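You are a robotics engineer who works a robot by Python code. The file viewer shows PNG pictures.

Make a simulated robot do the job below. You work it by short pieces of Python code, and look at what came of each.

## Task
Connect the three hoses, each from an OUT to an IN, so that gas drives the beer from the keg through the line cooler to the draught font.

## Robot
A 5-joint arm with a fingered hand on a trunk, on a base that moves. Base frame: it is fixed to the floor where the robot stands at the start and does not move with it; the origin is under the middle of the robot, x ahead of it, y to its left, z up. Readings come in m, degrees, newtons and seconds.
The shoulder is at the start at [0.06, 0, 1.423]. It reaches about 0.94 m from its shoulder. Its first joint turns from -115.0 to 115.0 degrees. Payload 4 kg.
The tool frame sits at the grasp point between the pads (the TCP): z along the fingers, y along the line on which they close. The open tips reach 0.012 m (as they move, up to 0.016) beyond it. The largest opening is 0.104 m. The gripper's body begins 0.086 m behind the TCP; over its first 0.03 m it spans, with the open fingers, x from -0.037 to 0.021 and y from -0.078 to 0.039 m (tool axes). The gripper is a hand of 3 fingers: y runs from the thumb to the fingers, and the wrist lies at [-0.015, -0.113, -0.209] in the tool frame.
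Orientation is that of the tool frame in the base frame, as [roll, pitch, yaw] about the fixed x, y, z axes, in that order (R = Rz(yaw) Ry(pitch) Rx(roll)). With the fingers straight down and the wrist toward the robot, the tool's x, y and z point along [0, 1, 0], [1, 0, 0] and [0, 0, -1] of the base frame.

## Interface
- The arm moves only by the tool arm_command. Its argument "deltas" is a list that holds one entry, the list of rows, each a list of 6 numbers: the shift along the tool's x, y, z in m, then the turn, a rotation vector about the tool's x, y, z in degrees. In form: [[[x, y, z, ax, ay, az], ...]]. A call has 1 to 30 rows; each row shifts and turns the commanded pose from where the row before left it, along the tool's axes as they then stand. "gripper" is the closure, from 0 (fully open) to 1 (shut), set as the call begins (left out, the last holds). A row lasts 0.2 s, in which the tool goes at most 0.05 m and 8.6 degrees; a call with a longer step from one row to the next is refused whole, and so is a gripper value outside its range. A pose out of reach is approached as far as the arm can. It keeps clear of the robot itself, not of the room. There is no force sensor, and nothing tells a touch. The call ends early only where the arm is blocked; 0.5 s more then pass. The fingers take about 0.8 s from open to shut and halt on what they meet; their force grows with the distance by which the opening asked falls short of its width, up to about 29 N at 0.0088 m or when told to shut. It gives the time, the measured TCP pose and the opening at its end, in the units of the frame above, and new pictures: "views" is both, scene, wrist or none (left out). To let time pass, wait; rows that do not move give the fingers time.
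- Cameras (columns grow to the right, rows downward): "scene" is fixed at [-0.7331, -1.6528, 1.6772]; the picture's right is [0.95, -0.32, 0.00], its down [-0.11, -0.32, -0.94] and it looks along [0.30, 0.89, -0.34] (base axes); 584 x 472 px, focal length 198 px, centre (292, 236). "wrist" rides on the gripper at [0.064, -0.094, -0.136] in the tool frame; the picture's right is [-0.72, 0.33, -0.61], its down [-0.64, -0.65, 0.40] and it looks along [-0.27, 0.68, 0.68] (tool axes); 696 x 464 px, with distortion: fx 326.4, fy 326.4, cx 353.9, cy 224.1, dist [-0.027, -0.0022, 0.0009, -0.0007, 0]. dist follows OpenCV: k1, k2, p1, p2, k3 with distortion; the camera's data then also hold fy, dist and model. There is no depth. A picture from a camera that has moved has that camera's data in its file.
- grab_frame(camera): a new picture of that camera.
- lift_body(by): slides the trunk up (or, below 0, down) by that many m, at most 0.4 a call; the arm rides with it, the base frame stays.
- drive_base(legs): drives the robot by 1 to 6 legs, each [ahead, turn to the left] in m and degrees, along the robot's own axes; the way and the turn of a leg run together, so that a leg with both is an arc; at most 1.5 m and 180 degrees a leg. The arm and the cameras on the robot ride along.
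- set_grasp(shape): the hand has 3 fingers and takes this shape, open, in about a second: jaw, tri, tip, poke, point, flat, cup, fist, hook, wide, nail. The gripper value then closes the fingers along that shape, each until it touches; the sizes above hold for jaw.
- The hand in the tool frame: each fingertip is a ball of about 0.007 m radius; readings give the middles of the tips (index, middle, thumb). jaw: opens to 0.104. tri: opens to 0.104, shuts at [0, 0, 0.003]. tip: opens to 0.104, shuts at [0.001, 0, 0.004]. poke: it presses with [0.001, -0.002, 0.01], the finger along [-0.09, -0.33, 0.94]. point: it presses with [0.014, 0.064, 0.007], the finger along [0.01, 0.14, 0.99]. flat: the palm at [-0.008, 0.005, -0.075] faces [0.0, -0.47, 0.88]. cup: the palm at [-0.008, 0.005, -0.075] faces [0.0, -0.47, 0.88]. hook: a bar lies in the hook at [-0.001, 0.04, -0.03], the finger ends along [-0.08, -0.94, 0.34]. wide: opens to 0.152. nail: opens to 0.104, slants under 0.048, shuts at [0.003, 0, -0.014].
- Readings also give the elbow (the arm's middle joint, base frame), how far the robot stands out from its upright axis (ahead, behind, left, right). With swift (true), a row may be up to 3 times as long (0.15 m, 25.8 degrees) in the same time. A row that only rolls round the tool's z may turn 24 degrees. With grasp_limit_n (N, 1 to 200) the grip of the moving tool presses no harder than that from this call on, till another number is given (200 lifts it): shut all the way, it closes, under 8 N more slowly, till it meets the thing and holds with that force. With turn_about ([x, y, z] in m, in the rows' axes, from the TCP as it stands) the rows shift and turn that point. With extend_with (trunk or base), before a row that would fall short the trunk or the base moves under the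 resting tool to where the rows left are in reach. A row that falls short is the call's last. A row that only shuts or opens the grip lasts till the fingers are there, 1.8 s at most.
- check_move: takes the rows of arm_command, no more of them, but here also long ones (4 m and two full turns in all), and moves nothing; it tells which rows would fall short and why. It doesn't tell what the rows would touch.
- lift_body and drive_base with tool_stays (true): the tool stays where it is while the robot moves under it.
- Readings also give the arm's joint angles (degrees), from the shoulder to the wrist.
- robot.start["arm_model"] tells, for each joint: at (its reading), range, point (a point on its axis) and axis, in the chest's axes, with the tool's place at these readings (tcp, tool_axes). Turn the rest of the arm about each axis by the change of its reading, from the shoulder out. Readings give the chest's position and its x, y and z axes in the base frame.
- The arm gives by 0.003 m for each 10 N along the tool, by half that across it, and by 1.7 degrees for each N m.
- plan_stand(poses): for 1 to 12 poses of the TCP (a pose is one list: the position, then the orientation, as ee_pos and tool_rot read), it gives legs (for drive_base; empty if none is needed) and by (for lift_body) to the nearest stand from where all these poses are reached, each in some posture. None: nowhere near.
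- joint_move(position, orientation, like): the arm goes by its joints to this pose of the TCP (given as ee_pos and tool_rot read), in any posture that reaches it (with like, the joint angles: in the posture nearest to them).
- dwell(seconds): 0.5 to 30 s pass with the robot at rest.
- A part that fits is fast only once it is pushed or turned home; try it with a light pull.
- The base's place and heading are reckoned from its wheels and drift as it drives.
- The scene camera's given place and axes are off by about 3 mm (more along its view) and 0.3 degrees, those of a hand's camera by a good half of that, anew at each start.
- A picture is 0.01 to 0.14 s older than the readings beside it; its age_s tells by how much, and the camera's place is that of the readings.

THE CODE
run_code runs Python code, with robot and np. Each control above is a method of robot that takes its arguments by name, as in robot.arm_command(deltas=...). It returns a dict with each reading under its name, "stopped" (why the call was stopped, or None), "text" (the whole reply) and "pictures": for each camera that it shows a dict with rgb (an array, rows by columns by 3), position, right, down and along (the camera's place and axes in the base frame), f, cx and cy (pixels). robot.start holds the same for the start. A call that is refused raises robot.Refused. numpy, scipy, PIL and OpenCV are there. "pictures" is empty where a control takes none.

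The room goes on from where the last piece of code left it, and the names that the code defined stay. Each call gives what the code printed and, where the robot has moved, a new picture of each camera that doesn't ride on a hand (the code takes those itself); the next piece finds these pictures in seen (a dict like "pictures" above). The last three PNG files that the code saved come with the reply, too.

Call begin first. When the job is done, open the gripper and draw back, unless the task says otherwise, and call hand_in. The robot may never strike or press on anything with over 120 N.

Request:
begin()

```text
The code runs in /workdir/runs/start0.
t: 0.0
ee_pos: [0.3505, 0.0322, 0.7531]
tool_rot: [122.8, -5.4, 93.1]
opening: 0.1037
shape: jaw
fingertips: [[0.0056, 0.0585, 0.0033], [-0.0111, 0.0595, 0.0035], [0.0011, -0.0586, 0.0021]]
joint angles: [-2.6, 148.4, 0.0, 52.6, 0.0, -115.2, 5.4]
elbow: [0.2043, 0.0047, 1.1106]
trunk travel left (down, up): [-0.936, 0.054]
robot x, y, heading: [-0.0003, -0.0048, -0.1]
stands out: [0.396, 0.286, 0.326, 0.326]
chest position: [0.0001, 0.0007, 1.4223]
chest axes: [[1.0, 0.0, 0.0], [0.0, 1.0, -0.0001], [0.0, 0.0001, 1.0]]
at 0 s; pictures: scene
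```

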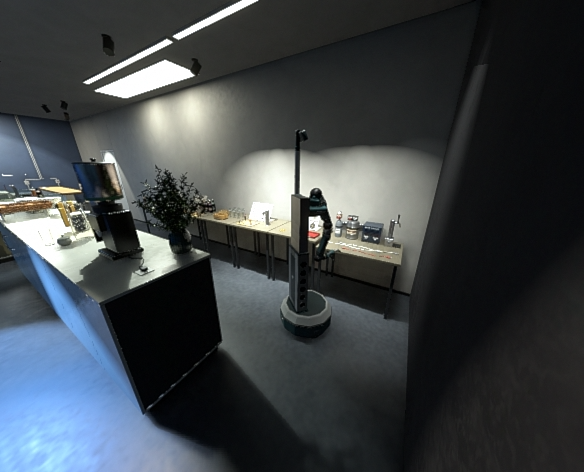

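```python
import numpy as np, cv2, json
from PIL import Image
s=robot.start
for k,v in s.items():
    if k not in('pictures','text'): print(k,v)
print(s['pictures'].keys())
r=robot.grab_frame(camera='wrist')
print(r['text'])
p=r['pictures']['wrist']
print({k:v for k,v in p.items() if k!='rgb'})
Image.fromarray(p['rgb']).save('w.png')
sc=s['pictures']['scene']
Image.fromarray(sc['rgb'][170:330,260:440]).resize((1080,960),Image.BICUBIC).save('s.png')
```

```text
stopped None
t 0.0
ee_pos [0.3505, 0.0322, 0.7531]
tool_rot [122.8, -5.4, 93.1]
opening 0.1037
shape jaw
fingertips [[0.0056, 0.0585, 0.0033], [-0.0111, 0.0595, 0.0035], [0.0011, -0.0586, 0.0021]]
joint angles [-2.6, 148.4, 0.0, 52.6, 0.0, -115.2, 5.4]
elbow [0.2043, 0.0047, 1.1106]
trunk travel left (down, up) [-0.936, 0.054]
robot x, y, heading [-0.0003, -0.0048, -0.1]
stands out [0.396, 0.286, 0.326, 0.326]
chest position [0.0001, 0.0007, 1.4223]
chest axes [[1.0, 0.0, 0.0], [0.0, 1.0, -0.0001], [0.0, 0.0001, 1.0]]
arm_model {'at': [-2.64, 148.44, 0.0, 52.61, 0.0, -115.17, 5.38], 'range': [[-112.0, 112.0], [-18.0, 155.0], [0.0, 0.0], [2.0, 147.0], [0.0, 0.0], [-115.0, 115.0], [-172.0, 172.0]], 'point': [[0.06, -0.0001, -0.0999], [0.06, -0.0001, 0.0001], [0.1132, 0.0023, -0.0867], [0.2056, 0.0066, -0.3087], [0.1997, 0.0064, -0.428], [0.1132, 0.0024, -0.6531], [0.183, 0.0056, -0.648]], 'axis': [[0.0, 0.0001, -1.0], [-0.0461, 0.9989, 0.0001], [0.0, 0.0, 0.0], [-0.0461, 0.9989, 0.0001], [0.0, 0.0, 0.0], [-0.0461, 0.9989, 0.0001], [0.9964, 0.046, 0.0719]], 'slides': [False, False, False, False, False, False, False], 'tcp': [0.3493, 0.0317, -0.6698], 'tool_axes': [[-0.0527, 0.9942, 0.0935], [0.546, -0.0498, 0.8363], [0.8361, 0.0951, -0.5402]]}
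dict_keys(['scene', 'wrist'])
taken
{'position': array([0.181 , 0.0867, 0.7536]), 'right': array([-0.297 , -0.7889,  0.538 ]), 'down': array([ 0.0155, -0.5674, -0.8233]), 'along': array([ 0.9548, -0.2362,  0.1808]), 'f': 326.4, 'cx': 353.9, 'cy': 224.1, 'fy': 326.4, 'dist': array([-0.027 , -0.0022,  0.0009, -0.0007,  0.    ]), 'model': 'radial', 'age_s': 0.034}
at 0 s; pictures: w.png, s.png
```

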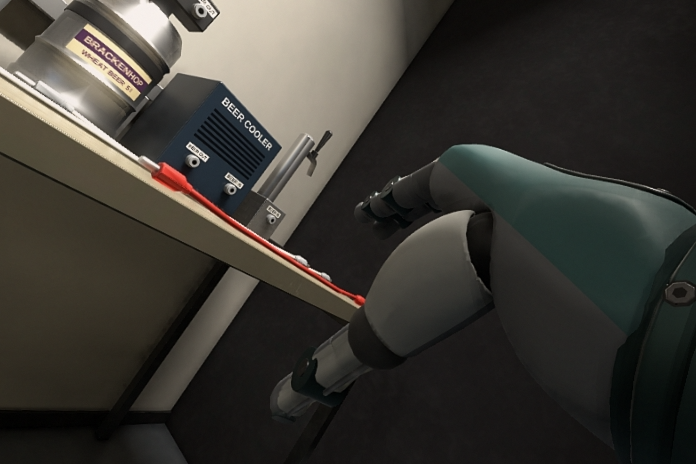

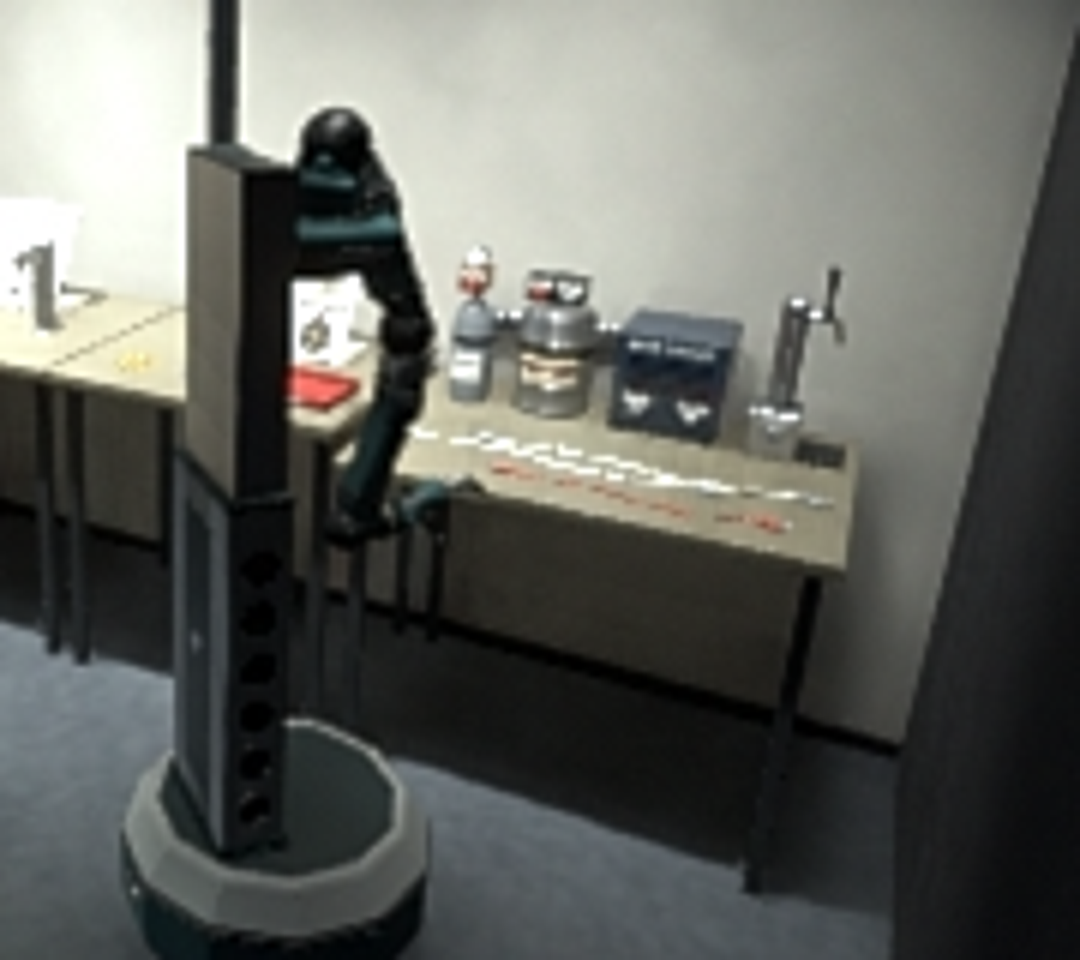

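```python
from scipy.spatial.transform import Rotation as Rot
from scipy.optimize import least_squares
np.set_printoptions(precision=4,suppress=True,linewidth=150)
AM=robot.start['arm_model']
AT=np.array(AM['at']);PT=np.array(AM['point']);AX=np.array(AM['axis']);RNG=np.array(AM['range'])
TCP0=np.array(AM['tcp']);R0=np.array(AM['tool_axes']).T
u,_,vt=np.linalg.svd(R0);R0=u@vt
JI=[0,1,3,5,6]
def fk_chest(q7,full=False):
    R=np.eye(3);t=np.zeros(3);pts=[]
    for i in JI:
        a=AX[i]/np.linalg.norm(AX[i])
        Ri=Rot.from_rotvec(a*np.radians(q7[i]-AT[i])).as_matrix()
        pts.append(R@PT[i]+t)
        t=t+R@(PT[i]-Ri@PT[i]);R=R@Ri
    if full: return R@TCP0+t,R@R0,pts
    return R@TCP0+t,R@R0
def rpy2R(r): return Rot.from_euler('xyz',r,degrees=True).as_matrix()
def R2rpy(R): return Rot.from_matrix(R).as_euler('xyz',degrees=True)
def ray(p,uv):
    uv=np.array(uv,float)
    if 'dist' in p:
        K=np.array([[p['f'],0,p['cx']],[0,p.get('fy',p['f']),p['cy']],[0,0,1]])
        n=cv2.undistortPoints(uv.reshape(1,1,2),K,np.array(p['dist'])).ravel()
    else: n=(uv-[p['cx'],p['cy']])/p['f']
    d=np.array(p['right'])*n[0]+np.array(p['down'])*n[1]+np.array(p['along'])
    return np.array(p['position']),d/np.linalg.norm(d)
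def proj(p,X):
    X=np.atleast_2d(X)-p['position']
    c=np.stack([X@p['right'],X@p['down'],X@p['along']],1)
    x=c[:,0]/c[:,2];y=c[:,1]/c[:,2]
    if 'dist' in p:
        k1,k2,p1,p2,k3=p['dist'];r2=x*x+y*y;f=1+k1*r2+k2*r2*r2
        x,y=x*f+2*p1*x*y+p2*(r2+2*x*x),y*f+p1*(r2+2*y*y)+2*p2*x*y
    return np.stack([x*p['f']+p['cx'],y*p.get('fy',p['f'])+p['cy']],1).squeeze()
def tri(obs):
    A=np.zeros((3,3));b=np.zeros(3)
    for p,uv in obs:
        o,d=ray(p,uv);M=np.eye(3)-np.outer(d,d);A+=M;b+=M@o
    X=np.linalg.solve(A,b)
    return X,[np.round(proj(p,X)-uv,1).tolist() for p,uv in obs]
def onz(p,uv,z):
    o,d=ray(p,uv);return o+d*(z-o[2])/d[2]
def onx(p,uv,x):
    o,d=ray(p,uv);return o+d*(x-o[0])/d[0]
w0=p
S=lambda u,v:(260+(u+.5)/6-.5,170+(v+.5)/6-.5)
print('cooler L',tri([(w0,(193,161)),(sc,S(635,408))]))
print('cooler R',tri([(w0,(231,189)),(sc,S(692,415))]))
print('font',tri([(w0,(272,220)),(sc,S(775,425))]))
print('red L',tri([(w0,(168,177)),(sc,S(505,470))]))
print('red R',tri([(w0,(358,299)),(sc,S(770,523))]))
print(fk_chest(AT,True))
for z in(0.78,0.8,0.82): print(z,onz(sc,S(845,568),z),onz(sc,S(860,440),z),onz(sc,S(450,492),z),onz(sc,S(335,465),z))
print(onz(sc,S(752,890),0))
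```

```text
cooler L (array([0.9026, 0.266 , 0.8091]), [[0.1, -4.0], [0.3, 0.6]])
cooler R (array([0.9786, 0.1839, 0.8116]), [[0.3, -4.1], [0.3, 0.7]])
font (array([1.0808, 0.0662, 0.8148]), [[0.6, -5.1], [0.3, 1.1]])
red L (array([0.5385, 0.1844, 0.7545]), [[0.2, -4.2], [0.1, 0.3]])
red R (array([ 0.8488, -0.1751,  0.7557]), [[0.2, -1.7], [0.0, 0.3]])
(array([ 0.3493,  0.0317, -0.6698]), array([[-0.0527,  0.546 ,  0.8361],
       [ 0.9942, -0.0498,  0.0951],
       [ 0.0935,  0.8363, -0.5402]]), [array([ 0.06  , -0.0001, -0.0999]), array([ 0.06  , -0.0001,  0.0001]), array([ 0.2056,  0.0066, -0.3087]), array([ 0.1132,  0.0024, -0.6531]), array([ 0.183 ,  0.0056, -0.648 ])])
0.78 [ 0.8018 -0.3789  0.78  ] [1.2801 0.0439 0.78  ] [0.3549 0.0861 0.78  ] [0.2094 0.2701 0.78  ]
0.8 [ 0.7676 -0.4073  0.8   ] [1.2352 0.0061 0.8   ] [0.3307 0.0474 0.8   ] [0.1884 0.2273 0.8   ]
0.82 [ 0.7333 -0.4357  0.82  ] [ 1.1903 -0.0317  0.82  ] [0.3064 0.0086 0.82  ] [0.1674 0.1844 0.82  ]
[ 0.8893 -0.2493  0.    ]
at 0 s; pictures: none, as the robot has not moved
```

```python
ST={'r':robot.start}
def upd(r):
    if 'ee_pos' in r: ST['r']=r
    return r
def cur():
    r=ST['r'];return np.array(r['ee_pos']),rpy2R(r['tool_rot'])
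def chest():
    r=ST['r'];C=np.array(r['chest axes']).T;u,_,vt=np.linalg.svd(C)
    return np.array(r['chest position']),u@vt
def fk(q):
    c,C=chest();p,R=fk_chest(q);return c+C@p,C@R
def qnow(): return np.array(ST['r']['joint angles'],float)
def ik_pr(pos,phi,roll,q0=None):
    q0=qnow() if q0 is None else q0
    def mk(x): return np.array([x[0],x[1],0,x[2],0,phi+90-x[1]-x[2],roll])
    c,C=chest();pc=C.T@(np.array(pos)-c)
    x0=[-np.degrees(np.arctan2(pc[1],pc[0]-.06)),70,80]
    s=least_squares(lambda x:fk(mk(x))[0]-pos,x0,bounds=([-112,-18,2],[112,155,147]))
    q=mk(s.x)
    return q,np.linalg.norm(s.fun)
def show(r):
    print({k:r.get(k) for k in('t','ee_pos','tool_rot','opening','joint angles','chest position','stopped')})
def jm(q):
    p,R=fk(q)
    r=upd(robot.joint_move(position=p.tolist(),orientation=R2rpy(R).tolist(),like=list(map(float,q))))
    show(r);return r
PICS={}
def snap(name,cam='wrist',save=True):
    p=robot.grab_frame(camera=cam)['pictures'][cam];PICS[name]=p
    if save: Image.fromarray(p['rgb']).save(name+'.png')
    return p
for pos,phi,roll in [([0.36,0.03,1.05],30,0),([0.40,0.25,1.12],40,0)]:
    q,e=ik_pr(np.array(pos),phi,roll);print(q,e,fk_chest(q,True)[2])
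q,e=ik_pr(np.array([0.36,0.03,1.05]),20,0)
print(q,e)
r=jm(q);print(r['text']);print(fk(qnow())[0])
snap('a1')
```

```text
[  -2.7956   76.2762    0.      147.        0.     -103.2762    0.    ] 0.017422409365875954 [array([ 0.06  , -0.0001, -0.0999]), array([ 0.06  , -0.0001,  0.0001]), array([0.3982, 0.0164, 0.0443]), array([ 0.1826,  0.0059, -0.2396]), array([ 0.2432,  0.0088, -0.2745])]
[-34.212   40.8447   0.     143.0211   0.     -53.8658   0.    ] 5.253442039546838e-10 [array([ 0.06  , -0.0001, -0.0999]), array([ 0.06  , -0.0001,  0.0001]), array([0.267 , 0.1406, 0.2324]), array([ 0.2781,  0.1482, -0.124 ]), array([ 0.3225,  0.1783, -0.1689])]
[  -2.7216   84.3894    0.      146.0518    0.     -120.4412    0.    ] 2.6700931382971917e-07
Traceback (most recent call last):
  File "code3", line 37, in <module>
    r=jm(q);print(r['text']);print(fk(qnow())[0])
  File "code3", line 26, in jm
    r=upd(robot.joint_move(position=p.tolist(),orientation=R2rpy(R).tolist(),like=list(map(float,q))))
          ~~~~~~~~~~~~~~~~^^^^^^^^^^^^^^^^^^^^^^^^^^^^^^^^^^^^^^^^^^^^^^^^^^^^^^^^^^^^^^^^^^^^^^^^^^^
Refused: it found no way there; nothing moved
at 0 s; pictures: scene
```

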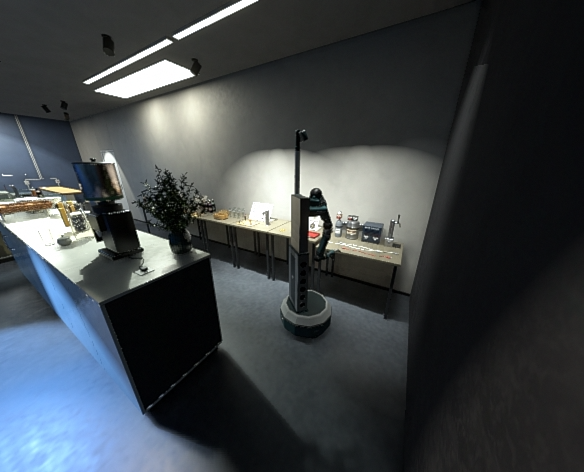

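```python
def okq(q,m=1.0): return all(RNG[i,0]+m<=q[i]<=RNG[i,1]-m for i in JI)
q,e=ik_pr(np.array([0.40,0.03,1.05]),45,0)
print(q,e,okq(q))
q0=qnow()
for t in np.linspace(0,1,6): print(fk(q0+(q-q0)*t)[0])
r=jm(q);print(r['text']);print(fk(qnow())[0])
snap('a1')
```

```text
[ -2.4024  55.6364   0.     146.9888   0.     -67.6253   0.    ] 4.957695549875587e-05 False
[0.35   0.0322 0.7529]
[0.4323 0.035  0.7752]
[0.4832 0.0363 0.8249]
[0.4961 0.036  0.8939]
[0.4681 0.0338 0.9724]
[0.4  0.03 1.05]
{'t': 3.6, 'ee_pos': [0.4014, 0.0306, 1.0495], 'tool_rot': [172.0, 0.1, 92.5], 'opening': 0.1037, 'joint angles': [-2.5, 56.0, 0.0, 146.7, 0.0, -67.7, -0.1], 'chest position': [0.0003, 0.0007, 1.4223], 'stopped': None}
t: 3.6
ee_pos: [0.4014, 0.0306, 1.0495]
tool_rot: [172.0, 0.1, 92.5]
opening: 0.1037
shape: jaw
fingertips: [[0.0056, 0.0585, 0.0033], [-0.0111, 0.0595, 0.0035], [0.0011, -0.0586, 0.0021]]
joint angles: [-2.5, 56.0, 0.0, 146.7, 0.0, -67.7, -0.1]
elbow: [0.3615, 0.0139, 1.5807]
trunk travel left (down, up): [-0.936, 0.054]
robot x, y, heading: [-0.0003, -0.0048, -0.1]
stands out: [0.474, 0.286, 0.326, 0.326]
chest position: [0.0003, 0.0007, 1.4223]
chest axes: [[1.0, 0.0, -0.0001], [0.0, 1.0, -0.0001], [0.0001, 0.0001, 1.0]]
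[0.4007 0.0305 1.0481]
at 4 s; pictures: scene, a1.png
```

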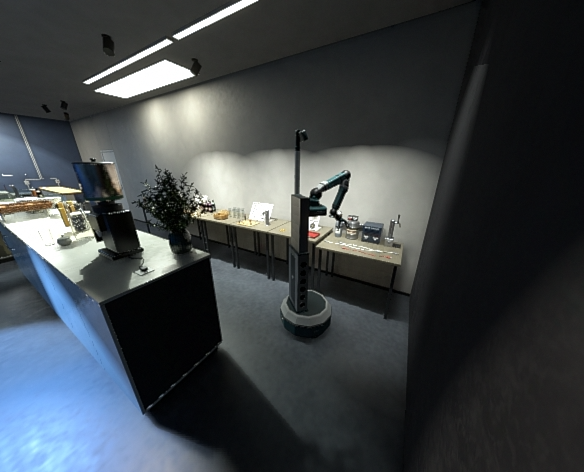

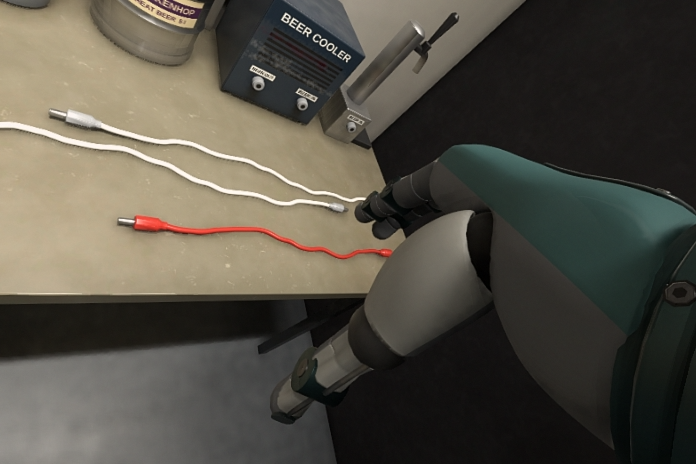

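```python
a=np.radians(25)
q,e=ik_pr(np.array([0.06+0.44*np.cos(a),0.44*np.sin(a),1.15]),28,0)
print(q,e,okq(q))
r=jm(q);snap('a2')
a=np.radians(50)
q,e=ik_pr(np.array([0.06+0.44*np.cos(a),0.44*np.sin(a),1.15]),28,0)
print(q,e,okq(q))
r=jm(q);snap('a3')
```

```text
[-22.9709  42.3084   0.     145.0217   0.     -69.3301   0.    ] 1.0829094771543429e-09 True
{'t': 5.0, 'ee_pos': [0.4587, 0.1855, 1.1504], 'tool_rot': [155.2, -0.1, 113.0], 'opening': 0.1037, 'joint angles': [-23.0, 42.2, 0.0, 144.9, 0.0, -68.9, 0.1], 'chest position': [0.0001, 0.0007, 1.4223], 'stopped': None}
[-47.9923  42.3189   0.     145.0203   0.     -69.3392   0.    ] 1.0747260827317737e-09 True
{'t': 6.6, 'ee_pos': [0.3414, 0.3376, 1.1494], 'tool_rot': [155.3, -0.1, 137.9], 'opening': 0.1037, 'joint angles': [-48.0, 42.2, 0.0, 144.9, 0.0, -68.8, 0.1], 'chest position': [0.0002, 0.001, 1.4223], 'stopped': None}
at 7 s; pictures: scene, a2.png, a3.png
```

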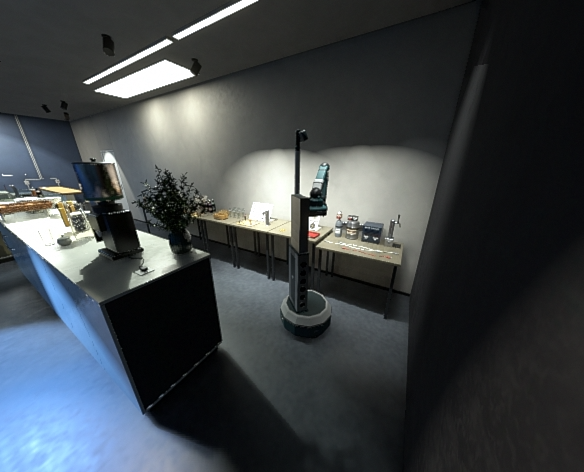

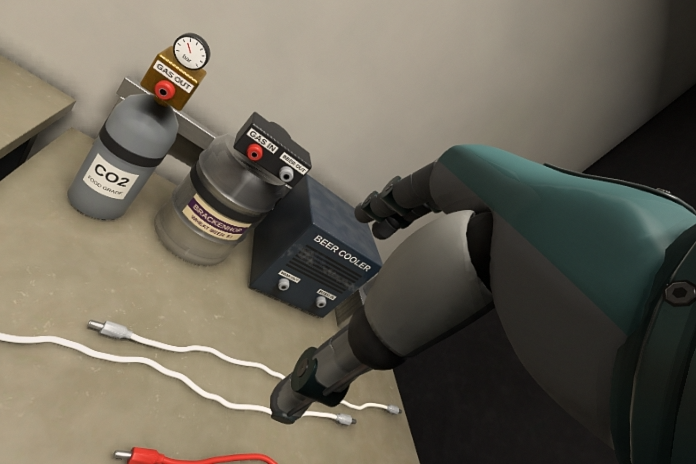

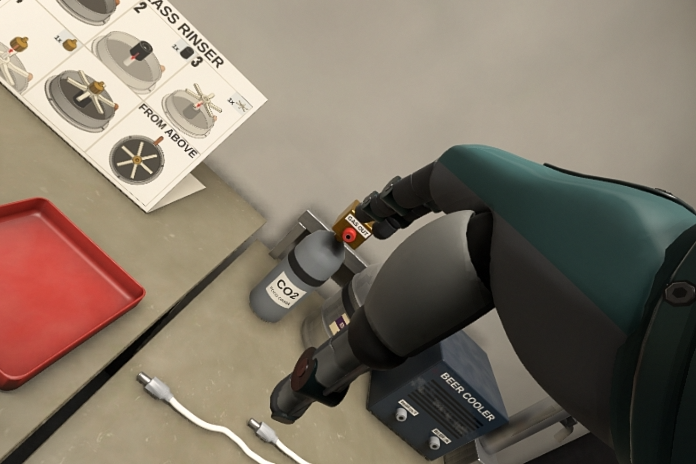

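```python
P=PICS;P['w0']=w0
def crop(name,box,k=4,out=None,grid=True):
    p=P[name] if isinstance(name,str) else name
    x0,y0,x1,y1=box
    im=cv2.resize(p['rgb'][y0:y1,x0:x1],None,fx=k,fy=k,interpolation=cv2.INTER_CUBIC)
    if grid:
        st=10 if (x1-x0)<=140 else 20
        for x in range((x0+st-1)//st*st,x1,st):
            X=int((x-x0+.5)*k);cv2.line(im,(X,0),(X,8),(0,255,255),1);cv2.putText(im,str(x),(X-12,20),0,0.38,(0,255,255),1)
        for y in range((y0+st-1)//st*st,y1,st):
            Y=int((y-y0+.5)*k);cv2.line(im,(0,Y),(8,Y),(0,255,255),1);cv2.putText(im,str(y),(10,Y+4),0,0.38,(0,255,255),1)
    if out: Image.fromarray(im).save(out)
    return im
print('gas out',tri([(P['a2'],(164,91)),(P['a3'],(348,237))]))
print('cool out',tri([(P['a1'],(258,84.5)),(P['a2'],(283,286)),(P['a3'],(400,415)),(w0,(193,161))]))
print('cool in',tri([(P['a1'],(302,106)),(P['a2'],(320,303)),(P['a3'],(433,444)),(w0,(231,189))]))
print('font',tri([(P['a1'],(352,128)),(w0,(272,220))]))
print('red L tip',tri([(P['a1'],(119,222)),(P['a2'],(114,455)),(w0,(141,159))]))
print('wA L tip',tri([(P['a1'],(49,113)),(P['a2'],(89,325)),(P['a3'],(249,423))]))
print('wB R tip',tri([(P['a1'],(347,210)),(P['a2'],(356,422))]))
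z=0.745
for n,uv in [('a1',(0,295)),('a1',(360,294)),('a1',(371,148)),('a2',(399,412)),('a3',(138,376)),('a1',(392,254)),('a2',(395,372)),('a2',(420,463))]:
    print(n,uv,onz(P[n],uv,z))
crop('a2',(120,20,400,330),4,'c1.png')
crop('a1',(30,50,420,280),3,'c2.png')
```

```text
gas out (array([0.6643, 0.5458, 1.0206]), [[-0.2, 0.4], [0.2, -0.3]])
cool out (array([0.9062, 0.2623, 0.8019]), [[-1.0, -0.4], [0.2, -0.6], [0.6, 1.1], [-0.2, 0.3]])
cool in (array([0.9754, 0.179 , 0.8022]), [[-1.0, -0.9], [0.4, 0.2], [0.7, 0.8], [-0.4, 0.2]])
font (array([1.0834, 0.0596, 0.8027]), [[-0.0, -0.0], [0.1, 0.0]])
red L tip (array([0.5195, 0.2035, 0.751 ]), [[-1.8, -0.7], [0.9, 0.3], [0.9, 0.9]])
wA L tip (array([0.5787, 0.3653, 0.7476]), [[-0.3, 0.5], [-0.2, -0.1], [0.4, -0.3]])
wB R tip (array([ 0.8697, -0.0519,  0.7551]), [[0.2, -0.0], [-0.2, 0.0]])
a1 (0, 295) [0.3904 0.2103 0.745 ]
a1 (360, 294) [ 0.7089 -0.1607  0.745 ]
a1 (371, 148) [ 1.2072 -0.0274  0.745 ]
a2 (399, 412) [ 1.0268 -0.153   0.745 ]
a3 (138, 376) [0.4292 0.4703 0.745 ]
a1 (392, 254) [ 0.8798 -0.2074  0.745 ]
a2 (395, 372) [ 1.1356 -0.1045  0.745 ]
a2 (420, 463) [ 0.9622 -0.2451  0.745 ]
at 7 s; pictures: c1.png, c2.png
```

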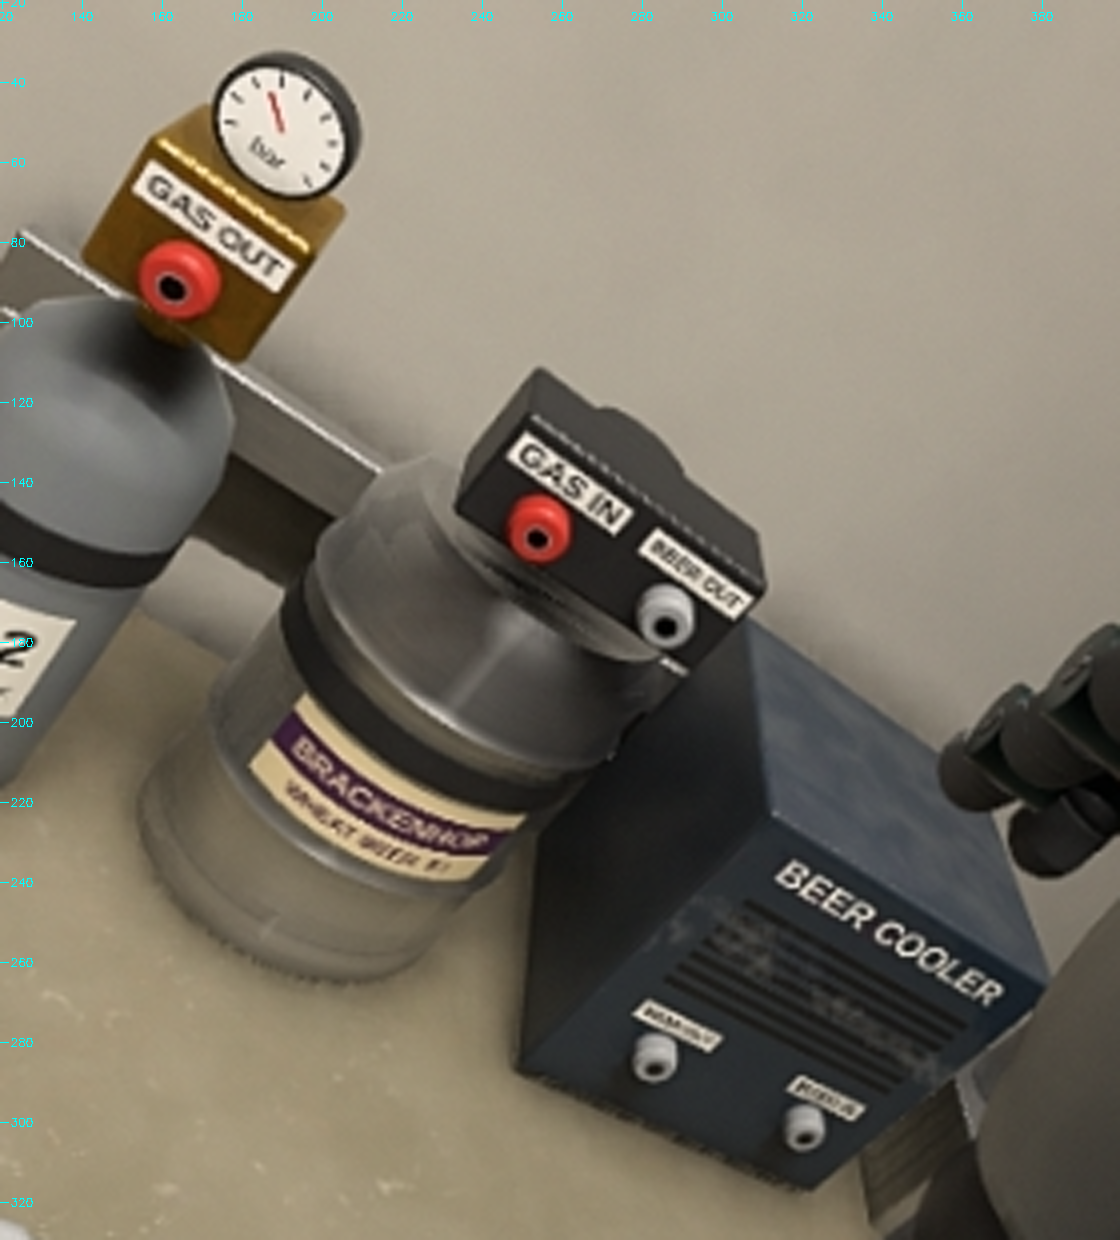

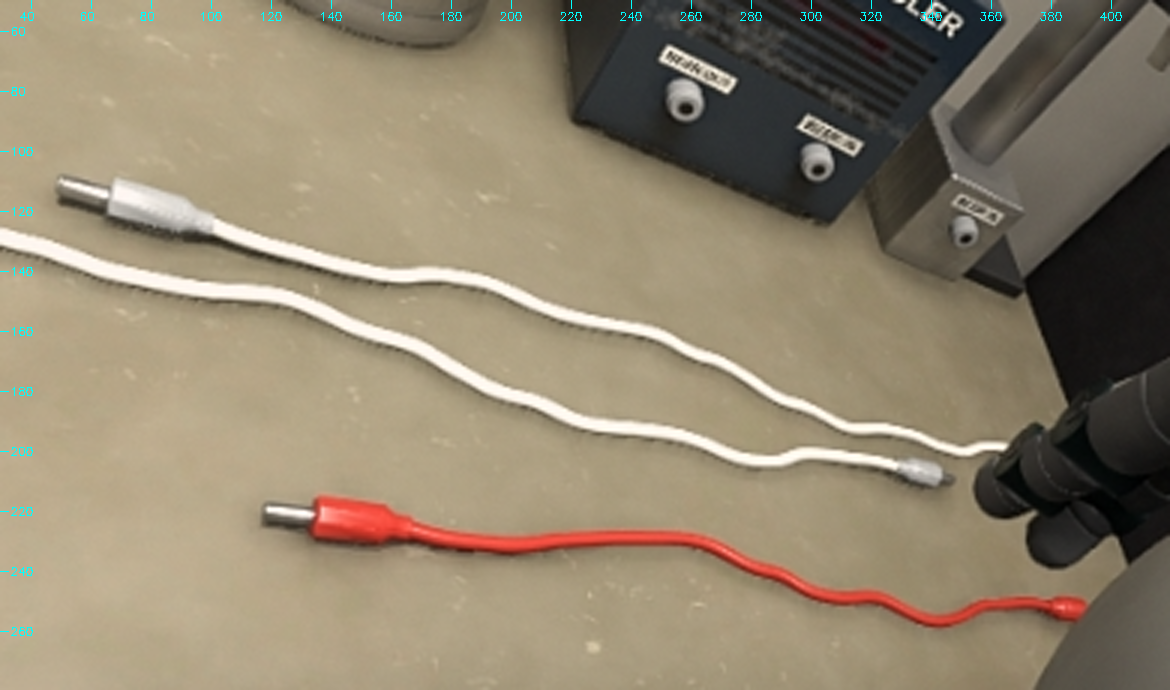

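```python
TH=np.radians(40.5)
N=np.array([np.cos(TH),np.sin(TH),0]);L=np.array([-np.sin(TH),np.cos(TH),0]);U=np.array([0,0,1.])
TF=np.stack([N,L,U],1)
W=lambda n,l,z:TF@np.array([n,l,z])
T=lambda X:np.array(X)@TF
q=qnow();q[0]=-10;jm(q)
tg=W(0.06,-0.33,0);h=np.degrees(np.arctan2(tg[1],tg[0]));d=np.linalg.norm(tg)
print(tg,h,d)
r=upd(robot.drive_base(legs=[[0,h],[d,0],[0,40.5-h]]));print(r['text'])
snap('b1')
```

```text
{'t': 8.5, 'ee_pos': [0.4899, 0.0915, 1.1489], 'tool_rot': [155.3, 0.0, 100.0], 'opening': 0.1037, 'joint angles': [-10.1, 42.4, 0.0, 144.7, 0.0, -68.9, 0.0], 'chest position': [0.0001, 0.0008, 1.4223], 'stopped': None}
[ 0.2599 -0.212   0.    ] -39.19515353123397 0.33541019662496846
t: 16.0
ee_pos: [0.5622, 0.1784, 1.1495]
tool_rot: [155.4, 0.0, 141.8]
opening: 0.1037
shape: jaw
fingertips: [[0.0056, 0.0585, 0.0033], [-0.0111, 0.0595, 0.0035], [0.0011, -0.0586, 0.0021]]
joint angles: [-10.1, 42.4, 0.0, 144.8, 0.0, -68.9, 0.0]
elbow: [0.4621, 0.0247, 1.6452]
trunk travel left (down, up): [-0.936, 0.054]
robot x, y, heading: [0.2572, -0.2158, 41.8]
stands out: [0.558, 0.286, 0.326, 0.326]
chest position: [0.2566, -0.2159, 1.4229]
chest axes: [[0.748, 0.6637, -0.0001], [-0.6637, 0.748, 0.0], [0.0001, 0.0, 1.0]]
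at 16 s; pictures: scene, b1.png
```

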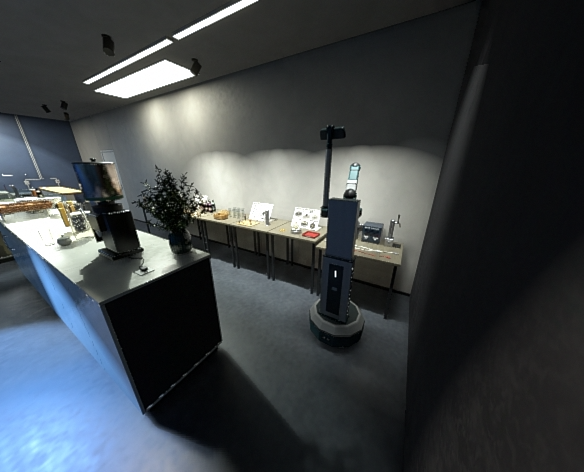

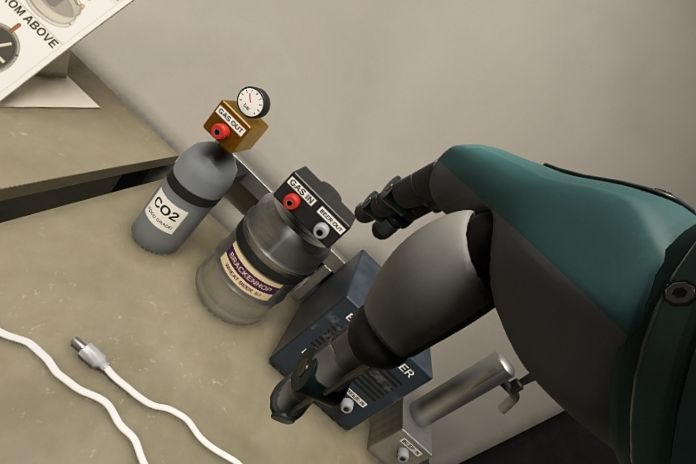

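```python
def grip(g,n=4,**kw):
    r=upd(robot.arm_command(deltas=[[[0,0,0,0,0,0]]*n],gripper=float(g),**kw));return r
ims=[]
for sh in('jaw','tri','tip'):
    upd(robot.set_grasp(shape=sh))
    for g in(0.4,0.6,0.7,0.85,1.0):
        r=grip(g);print(sh,g,r['opening'],r['fingertips'])
        if g==0.85: ims.append(snap('h_'+sh,save=False)['rgb'][130:400,220:560])
    grip(0)
Image.fromarray(np.concatenate(ims,1)).resize((1530,405)).save('hands.png')
upd(robot.set_grasp(shape='jaw'));
```

```text
jaw 0.4 0.0615 [[0.0061, 0.0377, 0.0035], [-0.0106, 0.0374, 0.0036], [0.0, -0.039, 0.0037]]
jaw 0.6 0.0413 [[0.0057, 0.0263, 0.0039], [-0.0111, 0.0281, 0.0045], [-0.0001, -0.0288, 0.0029]]
jaw 0.7 0.0326 [[0.0054, 0.0216, 0.0039], [-0.0105, 0.0229, 0.0032], [0.0, -0.023, 0.0032]]
jaw 0.85 0.0151 [[0.0062, 0.0154, 0.0041], [-0.0109, 0.0152, 0.0041], [-0.0006, -0.0147, 0.0031]]
jaw 1.0 0.0 [[0.0071, 0.0038, 0.0036], [-0.0072, -0.0006, 0.0028], [0.0006, -0.0022, 0.0017]]
tri 0.4 0.0619 [[0.009, 0.0384, 0.0041], [-0.0086, 0.0377, 0.0033], [-0.0006, -0.0384, 0.0032]]
tri 0.6 0.0417 [[0.0092, 0.0277, 0.004], [-0.0093, 0.0282, 0.0039], [0.0003, -0.0285, 0.0031]]
tri 0.7 0.0289 [[0.0085, 0.0219, 0.0043], [-0.0093, 0.0223, 0.004], [-0.0001, -0.0228, 0.0027]]
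tri 0.85 0.0148 [[0.0086, 0.0151, 0.0035], [-0.009, 0.0149, 0.0047], [0.0001, -0.0161, 0.0021]]
tri 1.0 0.0 [[0.0076, 0.0023, 0.0032], [-0.0087, 0.0011, 0.002], [-0.0007, -0.0008, 0.0009]]
tip 0.4 0.0627 [[-0.0006, 0.0384, 0.0039], [-0.0087, -0.004, -0.0472], [-0.0001, -0.0387, 0.0036]]
tip 0.6 0.0386 [[0.0004, 0.0268, 0.0041], [-0.0087, -0.004, -0.0472], [-0.0006, -0.0287, 0.0025]]
tip 0.7 0.0294 [[-0.0001, 0.0223, 0.0038], [-0.0087, -0.004, -0.0472], [0.0, -0.0231, 0.0032]]
tip 0.85 0.012 [[0.0012, 0.0141, 0.0045], [-0.0087, -0.004, -0.0472], [0.0002, -0.0155, 0.0046]]
tip 1.0 0.0001 [[0.0024, 0.0034, 0.0029], [-0.0092, -0.0043, -0.0546], [-0.0041, -0.0026, 0.0007]]
at 57 s; pictures: scene, hands.png
```

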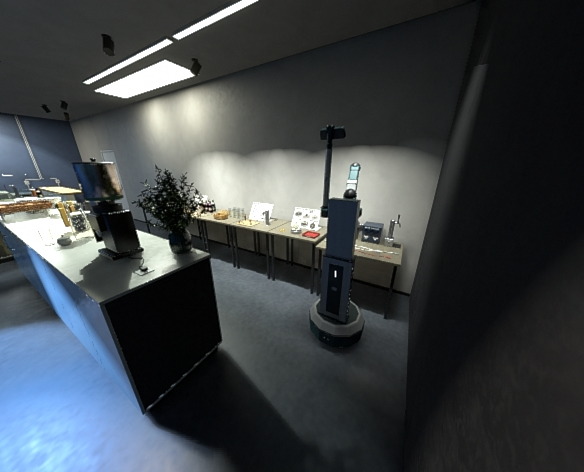

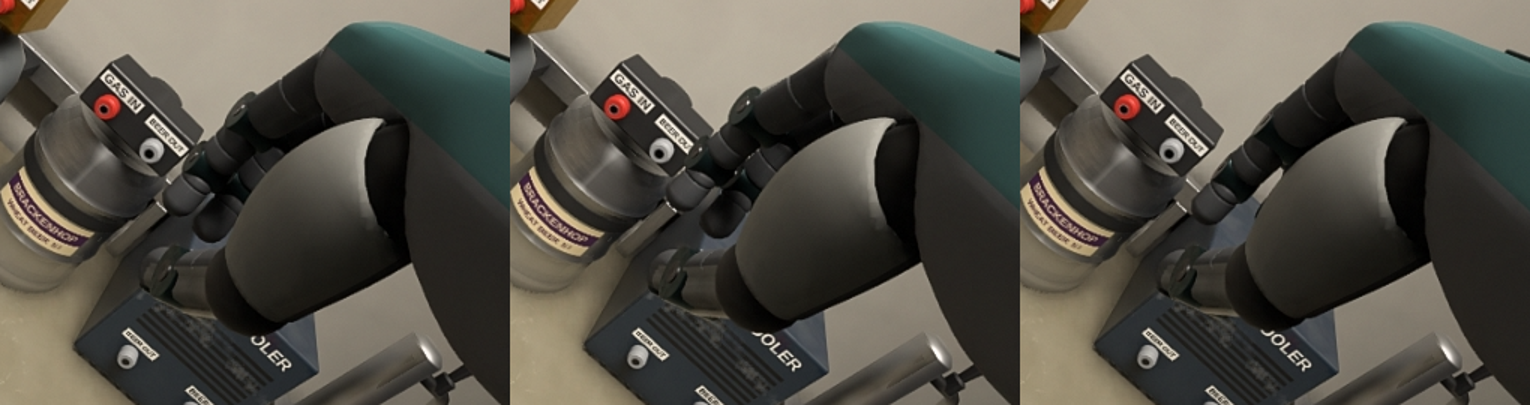

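```python
def phi_of(q): return q[1]+q[3]+q[5]-90
def rows_from(poses,p0,R0_):
    rows=[];p,R=p0,R0_
    for p1,R1 in poses:
        rows.append(np.r_[R.T@(p1-p),Rot.from_matrix(R.T@R1).as_rotvec(degrees=True)].tolist());p,R=p1,R1
    return rows
def path_pr(pos,phi,roll,step=0.03,astep=6):
    p0,Rc=cur();q0=qnow();f0=phi_of(q0);r0=q0[6]
    qe,e=ik_pr(pos,phi,roll)
    n=int(np.ceil(max(np.linalg.norm(pos-p0)/step,(abs(phi-f0)+abs(roll-r0)+abs(qe[0]-q0[0]))/astep,1)))
    poses=[]
    for t in np.linspace(0,1,n+1)[1:]:
        pp=p0+(pos-p0)*t
        q,e=ik_pr(pp,f0+(phi-f0)*t,r0+(roll-r0)*t)
        if e>1e-3 or not okq(q,0.3): raise Exception(f'unreachable t={t} q={q} e={e}')
        poses.append((pp,fk(q)[1]))
    return poses
def run_poses(poses,**kw):
    for i in range(0,len(poses),30):
        p0,Rc=cur()
        r=upd(robot.arm_command(deltas=[rows_from(poses[i:i+30],p0,Rc)],**kw))
        if r['stopped']: print('STOPPED',r['text']);break
    p,R=cur()
    print('at',T(p),'err mm',np.round(T(p-poses[-1][0])*1000,1),'deg',np.round(Rot.from_matrix(R@poses[-1][1].T).as_rotvec(degrees=True)@TF,2),'q',r['joint angles'],'op',r['opening'],'cz',r['chest position'][2])
    return r
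def mv(pos,phi=None,roll=None,step=0.03,astep=6,**kw):
    q0=qnow()
    return run_poses(path_pr(np.array(pos),phi_of(q0) if phi is None else phi,q0[6] if roll is None else roll,step,astep),**kw)
print(T(cur()[0]),T(chest()[0]))
mv(W(0.72,-0.27,1.08),25,0);snap('b2')
mv(W(0.72,-0.10,1.08),25,0);snap('b3')
mv(W(0.72,-0.18,1.0),15,0);snap('b4')
```

```text
[ 0.5434 -0.2295  1.1495] [ 0.0548 -0.3308  1.4229]
at [ 0.7215 -0.2701  1.0794] err mm [ 1.5 -0.1 -0.6] deg [ 0.09  0.21 -0.02] q [-3.1, 60.8, 0.0, 109.6, 0.0, -55.2, 0.1] op 0.1013 cz 1.4229
at [ 0.7185 -0.0986  1.0809] err mm [-1.5  1.4  0.9] deg [-0.28 -0.1   0.14] q [-18.4, 62.8, 0.0, 102.1, 0.0, -49.9, -0.3] op 0.1013 cz 1.4229
at [ 0.7203 -0.1801  1.0002] err mm [ 0.3 -0.1  0.2] deg [ 0.11  0.03 -0.11] q [-11.4, 79.8, 0.0, 95.8, 0.0, -70.6, 0.1] op 0.1013 cz 1.4229
at 62 s; pictures: scene, b2.png, b3.png, b4.png
```

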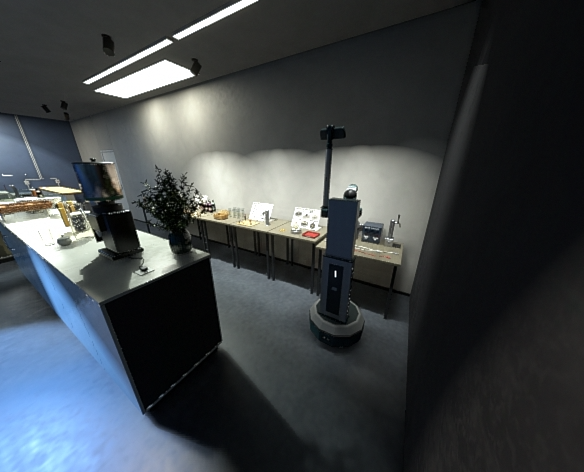

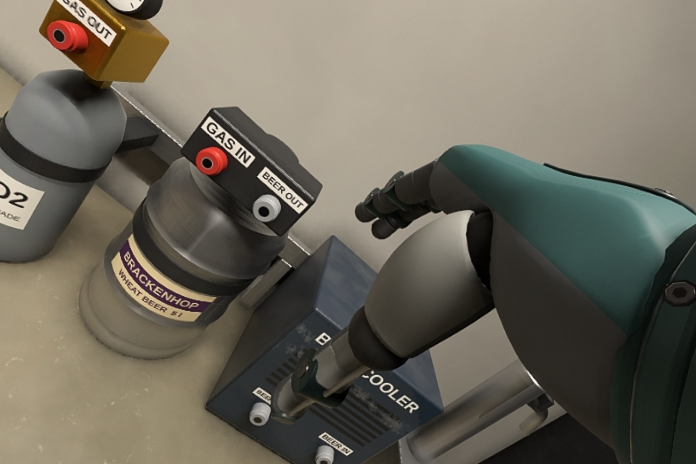

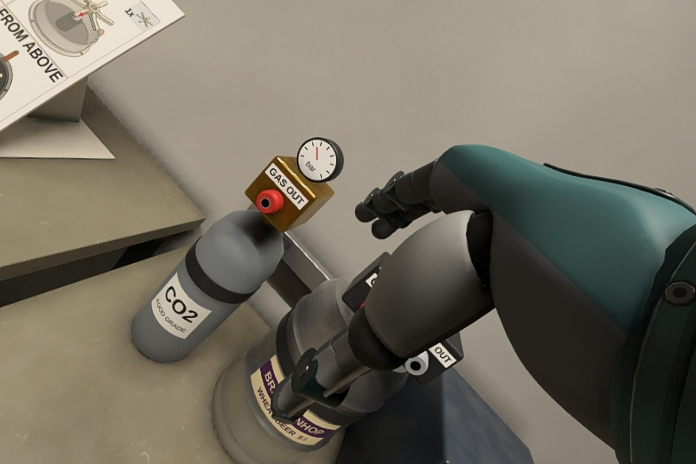

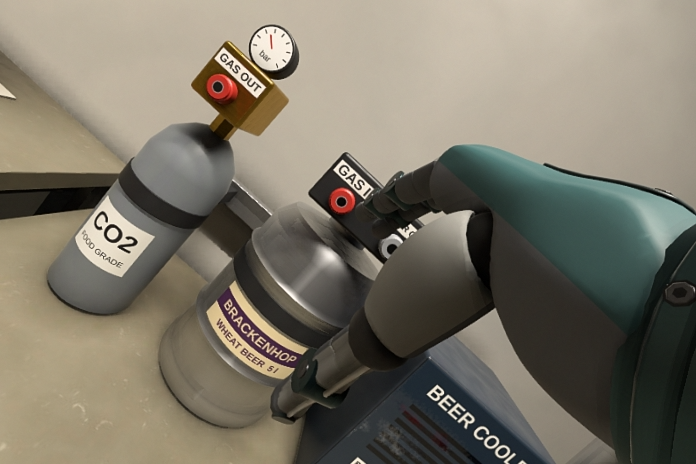

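```python
def hole(p,uv,rad=7,ret=False):
    g=p['rgb'].astype(np.float32).max(2)
    k=6;x0,y0=int(round(uv[0]))-rad*2,int(round(uv[1]))-rad*2
    pad=40;gp=np.pad(g,pad,mode='edge')
    c=cv2.resize(gp[y0+pad:y0+pad+4*rad+1,x0+pad:x0+pad+4*rad+1],None,fx=k,fy=k,interpolation=cv2.INTER_CUBIC)
    yy,xx=np.mgrid[:c.shape[0],:c.shape[1]];m=c.shape[0]/2
    d=np.hypot(xx-m,yy-m)
    cb=cv2.GaussianBlur(c,(0,0),k*1.0)
    i=np.argmin(np.where(d<rad*k*0.7,cb,1e9));iy,ix=np.unravel_index(i,c.shape)
    lo=cb[iy,ix];d2=np.hypot(xx-ix,yy-iy);hi=np.percentile(c[d2<rad*k*1.2],70)
    n,lab=cv2.connectedComponents((c<lo+0.4*(hi-lo)).astype(np.uint8))
    mk=lab==lab[iy,ix]
    cx,cy=xx[mk].mean(),yy[mk].mean()
    ev=np.linalg.eigvalsh(np.cov(np.stack([xx[mk],yy[mk]])))
    out=np.array([x0+(cx+.5)/k-.5,y0+(cy+.5)/k-.5])
    return (out,4*np.sqrt(ev)/k) if ret else out
def port(lst):
    obs=[];ds=[]
    for n,uv in lst:
        h,d=hole(P[n],uv,ret=True);obs.append((P[n],h));ds.append(d)
    X,res=tri(obs)
    print(T(X),res,'dia mm',[np.round(d*((X-o[0]['position'])@o[0]['along'])/326.4*1000,1).tolist() for d,o in zip(ds,obs)]);return X
GO=port([('b1',(218,133)),('b2',(59,36)),('b3',(265,203)),('b4',(217,87))])
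GI=port([('b1',(289,203)),('b2',(207,163)),('b4',(341,201))])
KO=port([('b1',(318,233)),('b2',(264,212)),('b3',(415,366))])
mv(W(0.72,-0.47,0.92),30,0);snap('b5')
mv(W(0.72,-0.62,0.92),30,0);snap('b6')
mv(W(0.72,-0.70,0.86),30,0);snap('b7')
```

```text
[0.8424 0.0012 1.0227] [[-0.1, -0.6], [-0.7, 0.8], [0.4, 0.1], [0.2, 0.2]] dia mm [[6.6, 8.3], [6.9, 9.5], [7.1, 8.0], [7.9, 8.6]]
[ 0.8468 -0.1461  1.0228] [[-0.3, -0.7], [0.2, 1.2], [0.4, 0.0]] dia mm [[6.8, 7.9], [7.2, 8.7], [8.0, 8.2]]
[ 0.8496 -0.21    1.0222] [[-0.5, -0.7], [0.4, 1.5], [0.6, -0.3]] dia mm [[8.8, 9.7], [8.8, 10.0], [8.4, 10.0]]
at [ 0.7203 -0.4703  0.9187] err mm [ 0.3 -0.3 -1.3] deg [-0.19  0.05  0.04] q [15.5, 85.9, 0.0, 84.9, 0.0, -50.9, -0.2] op 0.1013 cz 1.4229
at [ 0.7201 -0.6195  0.921 ] err mm [0.1 0.5 1. ] deg [ 0.24 -0.23 -0.18] q [28.1, 88.5, 0.0, 73.8, 0.0, -42.3, 0.3] op 0.1013 cz 1.4229
at [ 0.7199 -0.7011  0.8595] err mm [-0.1 -1.1 -0.5] deg [-0.3   0.07 -0.02] q [33.8, 104.7, 0.0, 46.4, 0.0, -31.3, -0.2] op 0.1013 cz 1.4229
at 68 s; pictures: scene, b5.png, b6.png, b7.png
```

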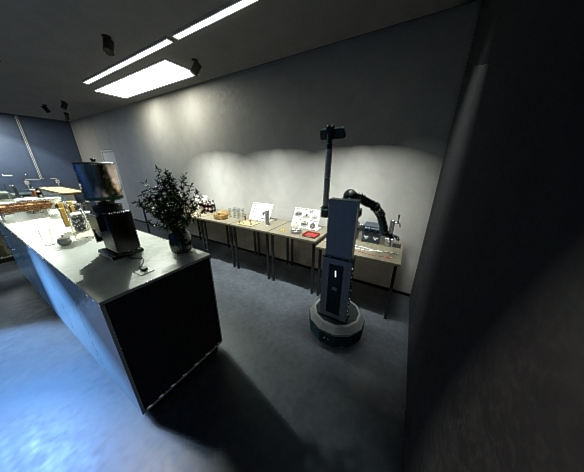

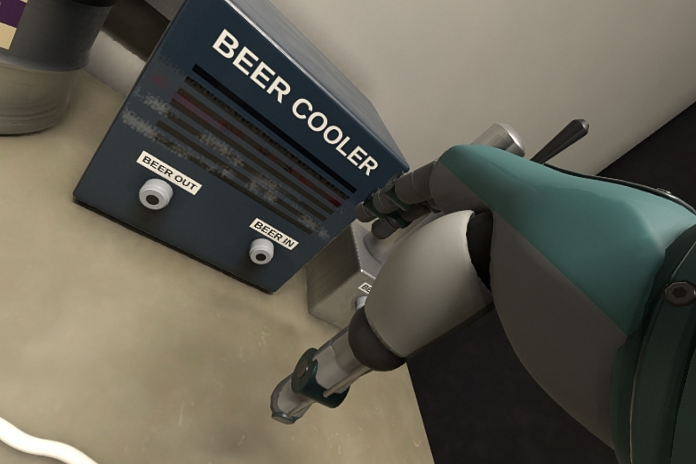

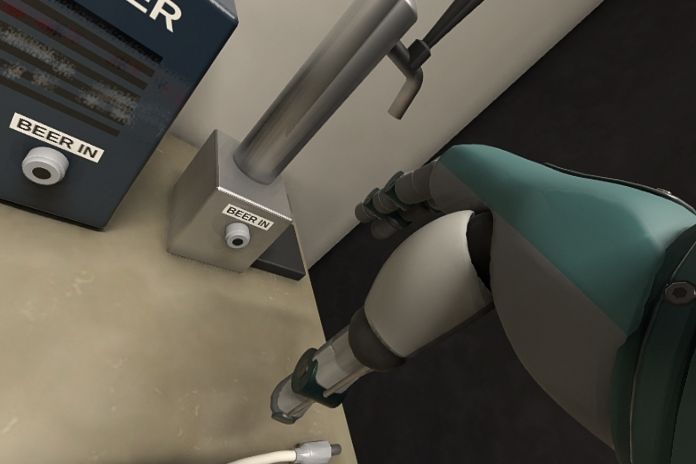

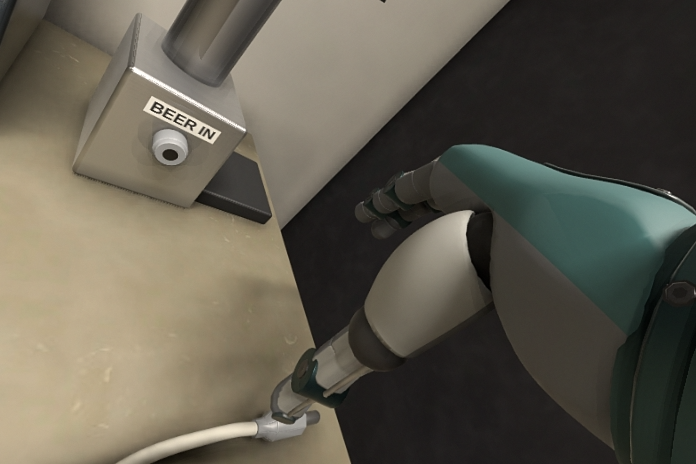

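```python
CI=port([('b1',(345,408)),('b5',(261,256)),('b6',(40,173))])
CO=port([('b2',(257,419)),('b5',(153,199))])
FI=port([('b1',(402,458)),('b6',(237,241)),('b7',(171,154))])
print('cooler top R',T(tri([(P['b5'],(409,167)),(P['b6'],(239,22)),(P['b2'],(444,409))])[0]))
print('cooler bot R',T(tri([(P['b5'],(272,294)),(P['b6'],(103,231))])[0]))
print('cooler bot L',T(tri([(P['b5'],(73,200)),(P['b2'],(205,408))])[0]))
print('font bot L',T(tri([(P['b7'],(73,172)),(P['b6'],(167,252))])[0]))
print('font top R',T(tri([(P['b7'],(247,129)),(P['b6'],(292,220))])[0]))
mv(W(0.62,-0.66,0.90),55,0);snap('b8')
mv(W(0.60,-0.25,0.88),55,0);snap('b9')
mv(W(0.52,-0.20,0.83),55,0);snap('b10')
```

```text
[ 0.8561 -0.4838  0.8029] [[-0.1, -0.1], [0.5, -0.4], [-0.4, 0.9]] dia mm [[7.4, 10.1], [7.1, 10.2], [7.1, 12.8]]
[ 0.8613 -0.3748  0.7953] [[0.2, -0.1], [-0.3, 0.1]] dia mm [[6.7, 10.2], [7.9, 11.6]]
[ 0.8605 -0.638   0.8033] [[-0.3, -0.3], [0.8, 0.8], [-0.4, -0.8]] dia mm [[6.9, 10.2], [6.6, 10.5], [8.0, 11.1]]
cooler top R [ 0.8816 -0.5379  0.9649]
cooler bot R [ 0.878  -0.5379  0.7447]
cooler bot L [ 0.8769 -0.3228  0.7388]
font bot L [ 0.8805 -0.5962  0.741 ]
font top R [ 0.8815 -0.6804  0.8412]
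at [ 0.6198 -0.6587  0.8996] err mm [-0.2  1.3 -0.4] deg [-0.09 -0.3  -0.1 ] q [35.7, 82.0, 0.0, 78.5, 0.0, -15.6, 0.0] op 0.1013 cz 1.4228
at [ 0.5986 -0.2514  0.8825] err mm [-1.4 -1.4  2.5] deg [-0.13  0.2   0.01] q [-6.4, 79.2, 0.0, 99.8, 0.0, -33.8, -0.1] op 0.1013 cz 1.4229
at [ 0.5188 -0.1994  0.8299] err mm [-1.2  0.6 -0.1] deg [ 0.07  0.12 -0.13] q [-14.7, 87.7, 0.0, 102.0, 0.0, -44.6, 0.2] op 0.1013 cz 1.4229
at 74 s; pictures: scene, b8.png, b9.png, b10.png
```

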